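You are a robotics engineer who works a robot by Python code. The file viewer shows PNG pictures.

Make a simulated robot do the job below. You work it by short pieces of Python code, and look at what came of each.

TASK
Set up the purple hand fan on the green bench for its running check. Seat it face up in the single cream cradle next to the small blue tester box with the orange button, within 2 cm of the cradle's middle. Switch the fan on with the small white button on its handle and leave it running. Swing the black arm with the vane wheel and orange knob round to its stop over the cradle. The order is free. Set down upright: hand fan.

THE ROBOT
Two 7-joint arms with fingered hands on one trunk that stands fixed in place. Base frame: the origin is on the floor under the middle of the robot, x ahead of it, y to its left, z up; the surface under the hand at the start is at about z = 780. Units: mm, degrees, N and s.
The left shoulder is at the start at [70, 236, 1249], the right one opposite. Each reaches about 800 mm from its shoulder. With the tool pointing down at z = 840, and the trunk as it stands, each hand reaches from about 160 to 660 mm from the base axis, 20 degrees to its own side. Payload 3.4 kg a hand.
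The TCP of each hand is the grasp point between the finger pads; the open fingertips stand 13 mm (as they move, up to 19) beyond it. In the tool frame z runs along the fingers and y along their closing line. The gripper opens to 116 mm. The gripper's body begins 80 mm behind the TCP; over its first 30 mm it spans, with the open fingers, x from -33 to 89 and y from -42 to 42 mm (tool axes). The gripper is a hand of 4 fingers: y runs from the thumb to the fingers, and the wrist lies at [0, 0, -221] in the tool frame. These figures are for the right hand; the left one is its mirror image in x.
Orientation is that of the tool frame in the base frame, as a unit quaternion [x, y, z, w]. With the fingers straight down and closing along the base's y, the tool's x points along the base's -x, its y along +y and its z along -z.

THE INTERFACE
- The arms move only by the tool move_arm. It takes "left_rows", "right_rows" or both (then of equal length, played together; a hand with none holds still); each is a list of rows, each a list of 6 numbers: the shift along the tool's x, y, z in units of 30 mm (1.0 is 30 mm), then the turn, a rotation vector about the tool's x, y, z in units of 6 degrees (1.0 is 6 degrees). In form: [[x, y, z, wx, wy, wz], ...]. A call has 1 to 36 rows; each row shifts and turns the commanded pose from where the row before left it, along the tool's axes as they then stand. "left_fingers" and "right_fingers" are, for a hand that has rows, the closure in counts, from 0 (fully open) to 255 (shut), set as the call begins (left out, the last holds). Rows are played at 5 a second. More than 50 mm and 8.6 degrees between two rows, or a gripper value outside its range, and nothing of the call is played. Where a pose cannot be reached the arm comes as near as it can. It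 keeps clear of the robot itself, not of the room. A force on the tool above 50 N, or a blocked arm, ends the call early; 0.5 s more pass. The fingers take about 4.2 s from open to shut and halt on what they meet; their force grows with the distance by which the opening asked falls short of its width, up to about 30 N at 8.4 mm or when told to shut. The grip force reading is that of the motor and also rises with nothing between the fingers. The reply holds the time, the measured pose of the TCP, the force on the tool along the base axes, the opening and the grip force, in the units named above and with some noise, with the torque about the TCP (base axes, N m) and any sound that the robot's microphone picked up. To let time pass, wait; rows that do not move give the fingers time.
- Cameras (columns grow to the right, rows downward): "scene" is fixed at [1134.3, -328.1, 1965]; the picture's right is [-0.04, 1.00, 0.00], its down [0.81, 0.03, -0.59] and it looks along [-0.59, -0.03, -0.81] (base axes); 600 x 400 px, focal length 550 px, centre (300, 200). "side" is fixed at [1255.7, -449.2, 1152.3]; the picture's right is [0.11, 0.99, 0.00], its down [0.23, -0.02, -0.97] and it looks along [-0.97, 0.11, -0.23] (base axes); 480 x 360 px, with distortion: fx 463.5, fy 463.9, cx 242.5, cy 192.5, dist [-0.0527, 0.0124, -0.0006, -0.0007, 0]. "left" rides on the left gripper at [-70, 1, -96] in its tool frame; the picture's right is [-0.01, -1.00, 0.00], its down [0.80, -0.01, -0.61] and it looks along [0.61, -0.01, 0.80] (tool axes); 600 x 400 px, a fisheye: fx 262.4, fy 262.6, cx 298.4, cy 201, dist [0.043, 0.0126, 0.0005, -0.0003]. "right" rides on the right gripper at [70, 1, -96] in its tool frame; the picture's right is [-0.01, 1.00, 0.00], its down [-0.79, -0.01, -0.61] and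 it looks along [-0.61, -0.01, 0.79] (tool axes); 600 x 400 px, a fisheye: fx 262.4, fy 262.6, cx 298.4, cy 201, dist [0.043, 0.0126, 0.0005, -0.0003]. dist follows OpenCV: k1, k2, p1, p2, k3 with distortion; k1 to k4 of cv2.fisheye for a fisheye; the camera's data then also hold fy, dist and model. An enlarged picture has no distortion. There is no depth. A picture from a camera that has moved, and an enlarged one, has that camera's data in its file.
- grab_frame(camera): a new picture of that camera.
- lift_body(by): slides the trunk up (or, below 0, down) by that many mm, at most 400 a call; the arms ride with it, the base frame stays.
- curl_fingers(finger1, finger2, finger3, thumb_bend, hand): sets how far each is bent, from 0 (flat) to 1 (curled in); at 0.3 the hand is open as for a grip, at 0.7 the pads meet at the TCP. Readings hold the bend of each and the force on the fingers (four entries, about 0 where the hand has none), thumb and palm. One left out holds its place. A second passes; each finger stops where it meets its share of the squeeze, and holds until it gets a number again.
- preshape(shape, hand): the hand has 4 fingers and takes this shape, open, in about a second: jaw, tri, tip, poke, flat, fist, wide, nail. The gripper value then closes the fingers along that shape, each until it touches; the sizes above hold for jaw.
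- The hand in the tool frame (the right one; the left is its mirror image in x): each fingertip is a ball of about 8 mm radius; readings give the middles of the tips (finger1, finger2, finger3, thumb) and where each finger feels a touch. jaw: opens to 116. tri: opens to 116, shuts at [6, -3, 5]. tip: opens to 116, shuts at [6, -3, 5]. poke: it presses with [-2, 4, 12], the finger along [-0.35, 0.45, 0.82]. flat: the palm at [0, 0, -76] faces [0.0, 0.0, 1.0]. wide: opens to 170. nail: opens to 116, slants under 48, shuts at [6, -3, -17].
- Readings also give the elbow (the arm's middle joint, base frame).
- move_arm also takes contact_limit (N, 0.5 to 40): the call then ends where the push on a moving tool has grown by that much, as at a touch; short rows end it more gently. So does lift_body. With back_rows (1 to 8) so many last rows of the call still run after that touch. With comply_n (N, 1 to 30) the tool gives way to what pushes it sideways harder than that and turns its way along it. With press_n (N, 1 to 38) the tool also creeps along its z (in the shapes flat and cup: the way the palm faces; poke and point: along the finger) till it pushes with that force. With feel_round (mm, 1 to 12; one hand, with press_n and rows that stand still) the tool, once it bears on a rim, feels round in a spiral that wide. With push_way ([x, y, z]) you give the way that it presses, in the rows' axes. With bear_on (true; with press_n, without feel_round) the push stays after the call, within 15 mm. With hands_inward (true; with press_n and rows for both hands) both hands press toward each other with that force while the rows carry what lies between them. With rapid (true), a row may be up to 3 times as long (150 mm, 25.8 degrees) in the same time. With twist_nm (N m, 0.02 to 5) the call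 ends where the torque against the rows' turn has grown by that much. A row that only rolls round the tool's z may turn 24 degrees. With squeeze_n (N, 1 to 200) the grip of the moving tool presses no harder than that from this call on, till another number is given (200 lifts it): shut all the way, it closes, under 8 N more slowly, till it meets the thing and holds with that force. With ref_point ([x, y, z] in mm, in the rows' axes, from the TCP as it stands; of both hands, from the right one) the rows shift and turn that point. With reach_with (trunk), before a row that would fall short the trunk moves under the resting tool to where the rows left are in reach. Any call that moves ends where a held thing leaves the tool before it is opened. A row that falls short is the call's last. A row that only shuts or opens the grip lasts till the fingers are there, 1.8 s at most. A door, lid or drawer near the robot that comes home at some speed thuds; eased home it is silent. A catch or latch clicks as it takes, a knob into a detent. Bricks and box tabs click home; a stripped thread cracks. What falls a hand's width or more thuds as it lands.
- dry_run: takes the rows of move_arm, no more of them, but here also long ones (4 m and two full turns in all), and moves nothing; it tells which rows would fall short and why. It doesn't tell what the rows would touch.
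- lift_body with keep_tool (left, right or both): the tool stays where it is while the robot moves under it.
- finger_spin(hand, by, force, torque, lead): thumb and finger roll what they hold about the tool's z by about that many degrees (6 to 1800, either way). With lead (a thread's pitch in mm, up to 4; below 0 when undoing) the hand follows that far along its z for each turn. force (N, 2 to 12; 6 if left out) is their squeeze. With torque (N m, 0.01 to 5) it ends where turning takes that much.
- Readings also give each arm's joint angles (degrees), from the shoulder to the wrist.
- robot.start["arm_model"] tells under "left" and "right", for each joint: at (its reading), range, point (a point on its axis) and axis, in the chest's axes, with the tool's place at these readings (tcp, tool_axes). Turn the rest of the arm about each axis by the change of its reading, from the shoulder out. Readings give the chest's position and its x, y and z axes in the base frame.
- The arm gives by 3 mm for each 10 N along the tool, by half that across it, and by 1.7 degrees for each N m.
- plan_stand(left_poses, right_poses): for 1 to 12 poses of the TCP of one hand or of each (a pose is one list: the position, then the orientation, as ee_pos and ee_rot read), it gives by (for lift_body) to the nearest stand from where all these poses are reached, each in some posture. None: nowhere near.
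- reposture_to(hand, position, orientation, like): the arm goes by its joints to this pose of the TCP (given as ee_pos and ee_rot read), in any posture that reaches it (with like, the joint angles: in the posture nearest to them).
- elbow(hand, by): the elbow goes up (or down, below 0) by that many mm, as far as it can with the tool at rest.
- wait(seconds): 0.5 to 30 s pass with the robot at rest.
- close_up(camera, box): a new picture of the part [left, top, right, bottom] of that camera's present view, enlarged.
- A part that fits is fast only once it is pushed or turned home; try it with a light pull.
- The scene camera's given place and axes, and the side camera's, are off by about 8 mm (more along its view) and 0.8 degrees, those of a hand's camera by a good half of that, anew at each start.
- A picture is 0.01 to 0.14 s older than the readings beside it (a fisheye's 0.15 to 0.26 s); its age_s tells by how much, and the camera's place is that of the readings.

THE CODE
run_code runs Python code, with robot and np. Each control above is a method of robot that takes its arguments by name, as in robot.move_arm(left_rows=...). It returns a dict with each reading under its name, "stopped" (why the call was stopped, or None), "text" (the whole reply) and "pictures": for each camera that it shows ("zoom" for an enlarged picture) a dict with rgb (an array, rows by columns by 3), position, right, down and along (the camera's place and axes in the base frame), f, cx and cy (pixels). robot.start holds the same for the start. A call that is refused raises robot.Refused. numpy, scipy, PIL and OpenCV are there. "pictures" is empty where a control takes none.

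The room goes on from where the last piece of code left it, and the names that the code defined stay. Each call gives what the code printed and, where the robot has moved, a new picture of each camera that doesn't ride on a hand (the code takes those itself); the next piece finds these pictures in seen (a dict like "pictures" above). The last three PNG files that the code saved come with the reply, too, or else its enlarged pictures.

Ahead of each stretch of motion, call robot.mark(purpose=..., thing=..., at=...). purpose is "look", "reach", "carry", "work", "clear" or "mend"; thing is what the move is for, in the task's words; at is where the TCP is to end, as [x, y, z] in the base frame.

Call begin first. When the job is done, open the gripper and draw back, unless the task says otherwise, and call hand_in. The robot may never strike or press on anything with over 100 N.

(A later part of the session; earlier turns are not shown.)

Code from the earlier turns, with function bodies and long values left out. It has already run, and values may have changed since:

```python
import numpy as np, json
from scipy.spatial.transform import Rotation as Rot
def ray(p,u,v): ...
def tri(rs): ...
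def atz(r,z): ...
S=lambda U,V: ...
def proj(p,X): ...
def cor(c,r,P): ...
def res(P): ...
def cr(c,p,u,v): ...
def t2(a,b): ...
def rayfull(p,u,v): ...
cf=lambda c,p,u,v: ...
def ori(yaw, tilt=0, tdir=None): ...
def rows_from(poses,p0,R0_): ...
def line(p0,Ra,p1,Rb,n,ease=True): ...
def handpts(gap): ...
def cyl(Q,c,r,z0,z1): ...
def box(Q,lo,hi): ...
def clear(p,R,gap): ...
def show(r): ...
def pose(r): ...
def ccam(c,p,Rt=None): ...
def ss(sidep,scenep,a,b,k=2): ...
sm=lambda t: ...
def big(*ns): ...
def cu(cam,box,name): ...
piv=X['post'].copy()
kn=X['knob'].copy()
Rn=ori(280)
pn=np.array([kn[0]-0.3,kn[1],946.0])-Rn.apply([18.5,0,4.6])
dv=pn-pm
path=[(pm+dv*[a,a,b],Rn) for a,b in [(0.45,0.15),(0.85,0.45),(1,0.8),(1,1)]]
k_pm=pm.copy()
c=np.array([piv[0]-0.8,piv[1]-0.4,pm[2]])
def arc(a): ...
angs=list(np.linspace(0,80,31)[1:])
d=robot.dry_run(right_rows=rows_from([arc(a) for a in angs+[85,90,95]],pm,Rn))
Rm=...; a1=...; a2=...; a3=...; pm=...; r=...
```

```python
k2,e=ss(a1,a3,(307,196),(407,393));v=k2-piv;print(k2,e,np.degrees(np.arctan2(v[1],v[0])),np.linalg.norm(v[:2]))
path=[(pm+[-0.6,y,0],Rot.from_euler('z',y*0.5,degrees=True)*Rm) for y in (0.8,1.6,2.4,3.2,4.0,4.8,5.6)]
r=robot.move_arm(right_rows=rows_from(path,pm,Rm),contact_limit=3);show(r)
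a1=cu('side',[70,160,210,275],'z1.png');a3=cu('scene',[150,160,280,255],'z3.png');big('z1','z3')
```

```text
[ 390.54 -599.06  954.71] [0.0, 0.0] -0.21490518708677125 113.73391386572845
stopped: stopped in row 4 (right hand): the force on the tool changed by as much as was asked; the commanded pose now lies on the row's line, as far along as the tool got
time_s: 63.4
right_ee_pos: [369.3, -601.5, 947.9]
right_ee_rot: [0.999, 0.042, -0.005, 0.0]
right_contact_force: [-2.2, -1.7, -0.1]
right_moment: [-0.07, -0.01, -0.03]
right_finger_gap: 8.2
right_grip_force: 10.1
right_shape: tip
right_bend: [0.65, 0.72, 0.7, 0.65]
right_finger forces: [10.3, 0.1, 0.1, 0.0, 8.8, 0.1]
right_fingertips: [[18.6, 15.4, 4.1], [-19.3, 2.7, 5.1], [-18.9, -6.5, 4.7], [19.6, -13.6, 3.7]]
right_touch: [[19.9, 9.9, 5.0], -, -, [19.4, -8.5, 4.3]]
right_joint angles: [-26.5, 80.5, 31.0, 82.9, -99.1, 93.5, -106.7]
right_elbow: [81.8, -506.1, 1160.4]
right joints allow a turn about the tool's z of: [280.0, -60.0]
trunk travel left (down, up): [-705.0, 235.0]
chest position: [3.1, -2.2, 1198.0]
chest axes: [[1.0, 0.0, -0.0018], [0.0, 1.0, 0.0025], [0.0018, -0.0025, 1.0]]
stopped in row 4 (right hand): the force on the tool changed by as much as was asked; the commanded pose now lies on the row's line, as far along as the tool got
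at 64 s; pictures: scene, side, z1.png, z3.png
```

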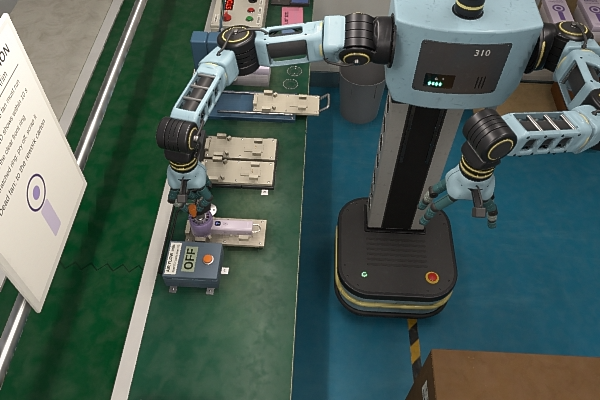

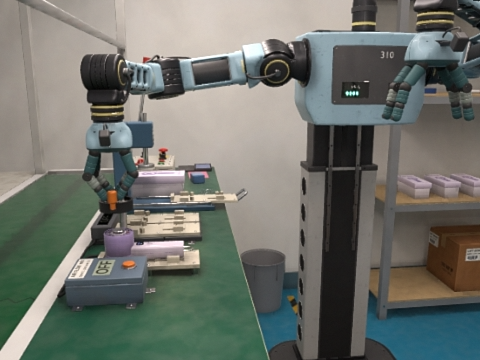

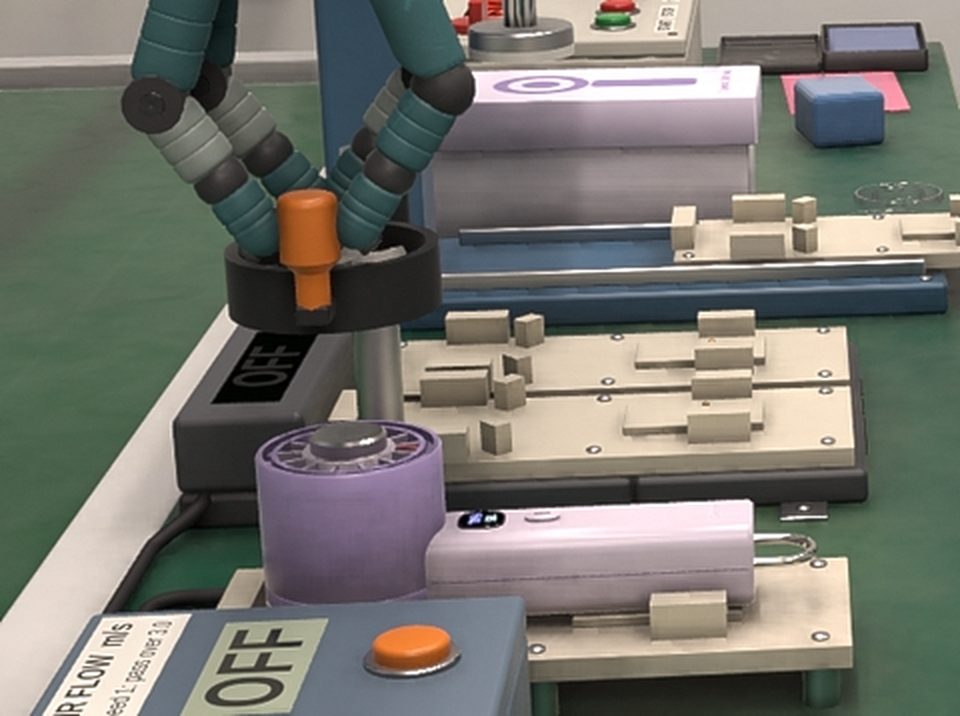

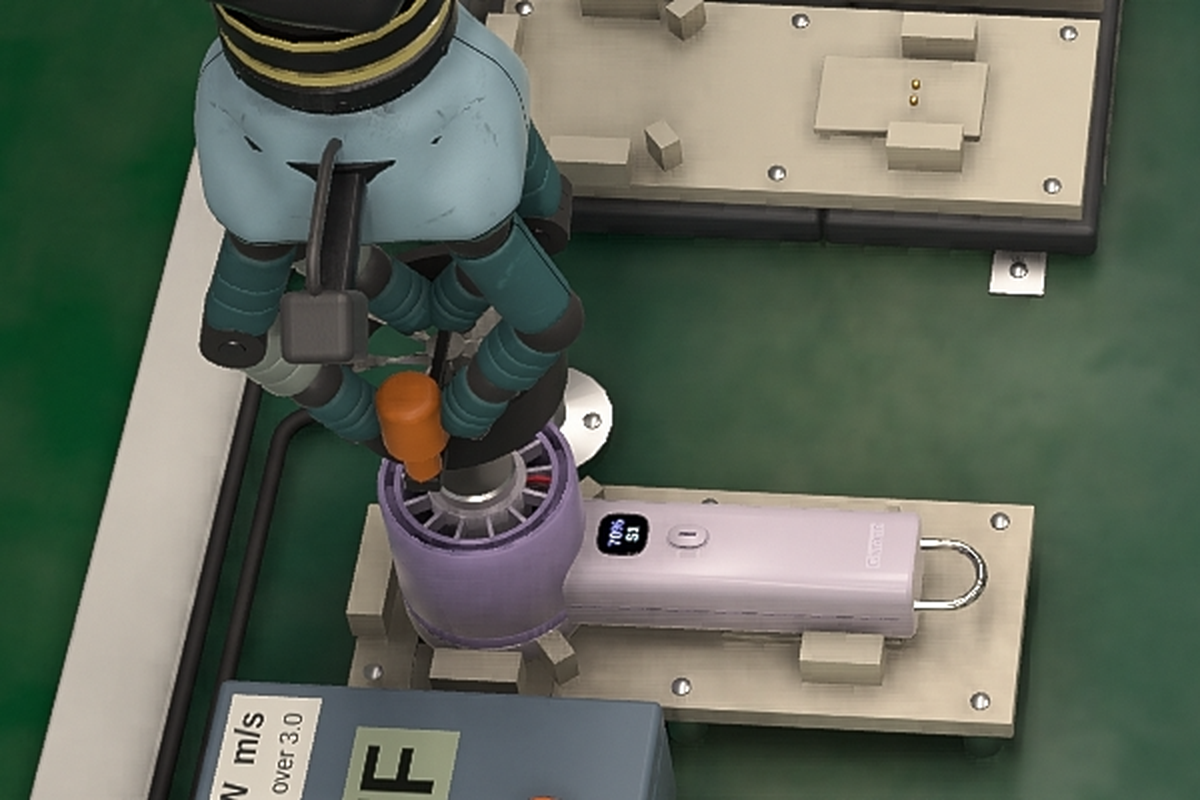

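```python
pm,Rm=pose(r)
end=np.array([385,-505,1060.])
path=[]
for i in range(1,11):
    t=i/10;t=0.5*t+0.5*sm(t)
    b=(1-t)**3*pm+3*(1-t)**2*t*(pm+[0,0,70])+3*(1-t)*t*t*(pm+[3,20,105])+t**3*end
    path.append((b,Rm))
rows=rows_from(path,pm,Rm);print(robot.dry_run(right_rows=rows)['text'])
robot.mark(purpose='clear',thing='black arm with the vane wheel and orange knob',at=[float(a) for a in end])
r=robot.move_arm(right_rows=[[0]*6],right_fingers=165);print(r['stopped'],r['right_finger_gap'],r['right_finger forces'],r['right_fingertips'])
if max(r['right_finger forces'])<1 and r['right_finger_gap']>30:
    r=robot.move_arm(right_rows=rows,right_fingers=0);show(r)
a1=cu('side',[70,160,210,275],'z1.png');a3=cu('scene',[150,175,280,270],'z3.png');a2=cu('right',[230,10,470,250],'z2.png');big('z1','z3')
```

```text
every row is in reach
right fingertips at the last pose, as now bent (base frame): [[405.0, -517.0, 1058.0], [366.0, -509.0, 1057.0], [365.0, -499.0, 1057.0], [401.0, -489.0, 1058.0]]
None 40.7 [0.0, 0.1, 0.1, 0.0, 0.0, 0.0] [[18.4, 29.0, 4.5], [-19.1, 27.8, 4.7], [-19.2, -28.4, 5.1], [18.3, -28.7, 4.2]]
stopped: None
time_s: 70.8
right_ee_pos: [383.6, -503.9, 1062.4]
right_ee_rot: [0.999, 0.047, 0.001, -0.001]
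right_contact_force: [0.2, -0.5, -1.6]
right_moment: [-0.02, 0.01, -0.01]
right_finger_gap: 115.6
right_grip_force: 0.0
right_shape: tip
right_bend: [0.3, 0.3, 0.3, 0.3]
right_finger forces: [0.0, 0.1, 0.1, 0.1, 0.1, 0.0]
right_fingertips: [[18.1, 66.4, 5.2], [-19.1, 66.1, 5.6], [-19.3, -66.8, 3.4], [18.1, -66.4, 5.1]]
right_joint angles: [-19.7, 86.3, 37.7, 99.3, -90.7, 108.2, -87.9]
right_elbow: [91.7, -510.7, 1191.1]
right joints allow a turn about the tool's z of: [260.0, -80.0]
trunk travel left (down, up): [-705.0, 235.0]
chest position: [3.3, -2.8, 1199.4]
chest axes: [[1.0, 0.0, -0.0025], [0.0, 1.0, 0.0018], [0.0025, -0.0018, 1.0]]
at 72 s; pictures: scene, side, z2.png, z1.png, z3.png
```

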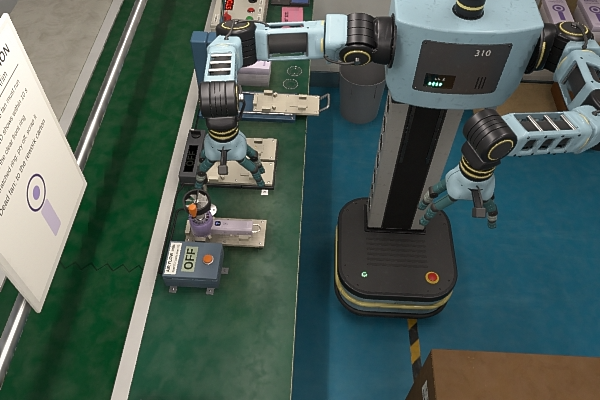

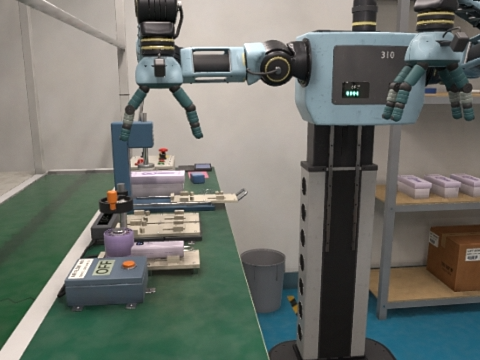

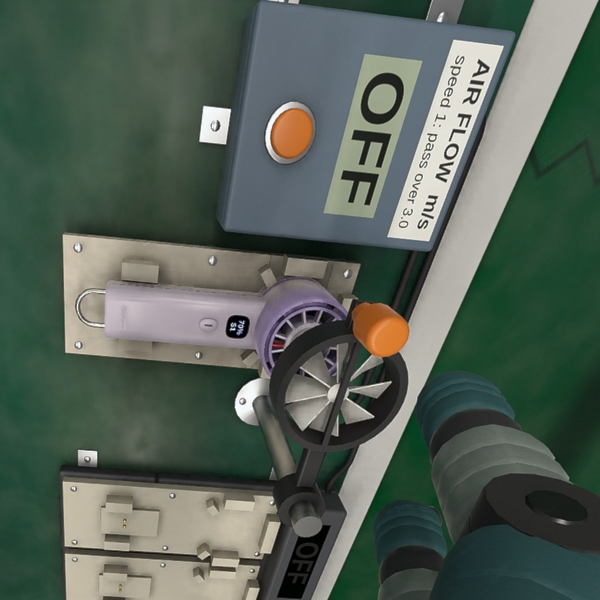

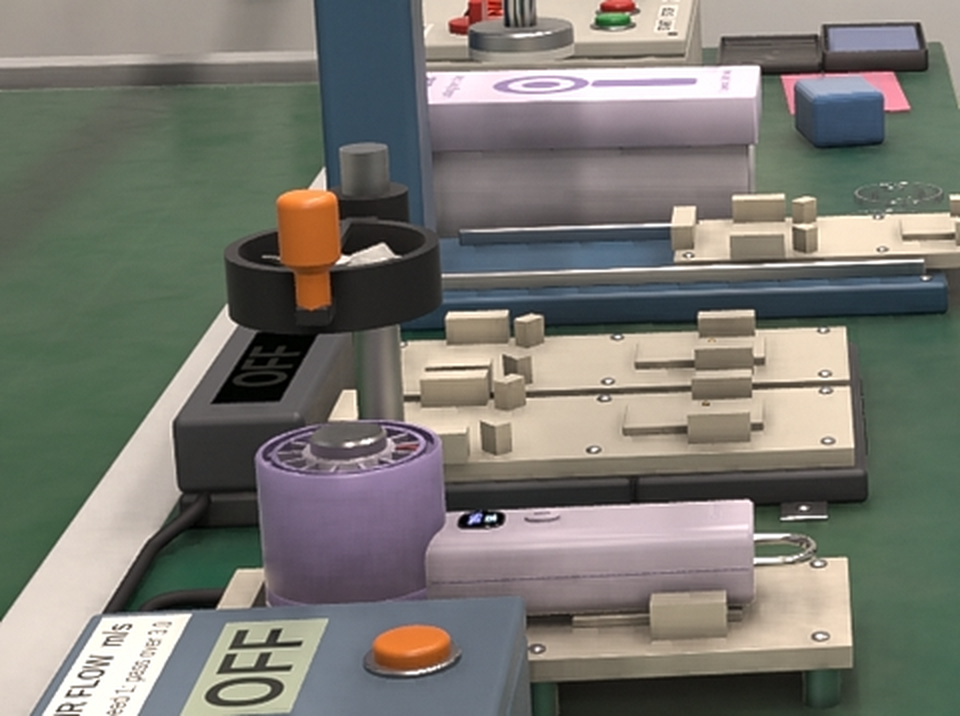

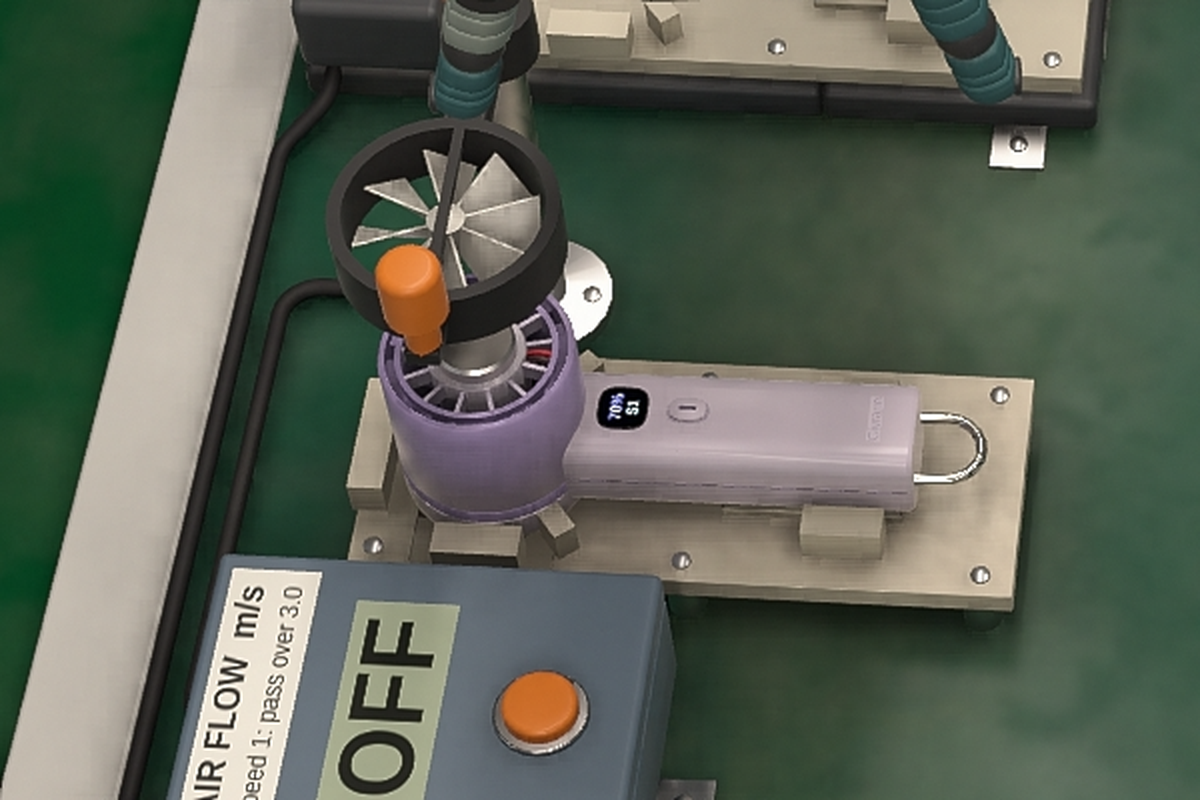

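Request:
hand_in()

```text
Handed in.
```

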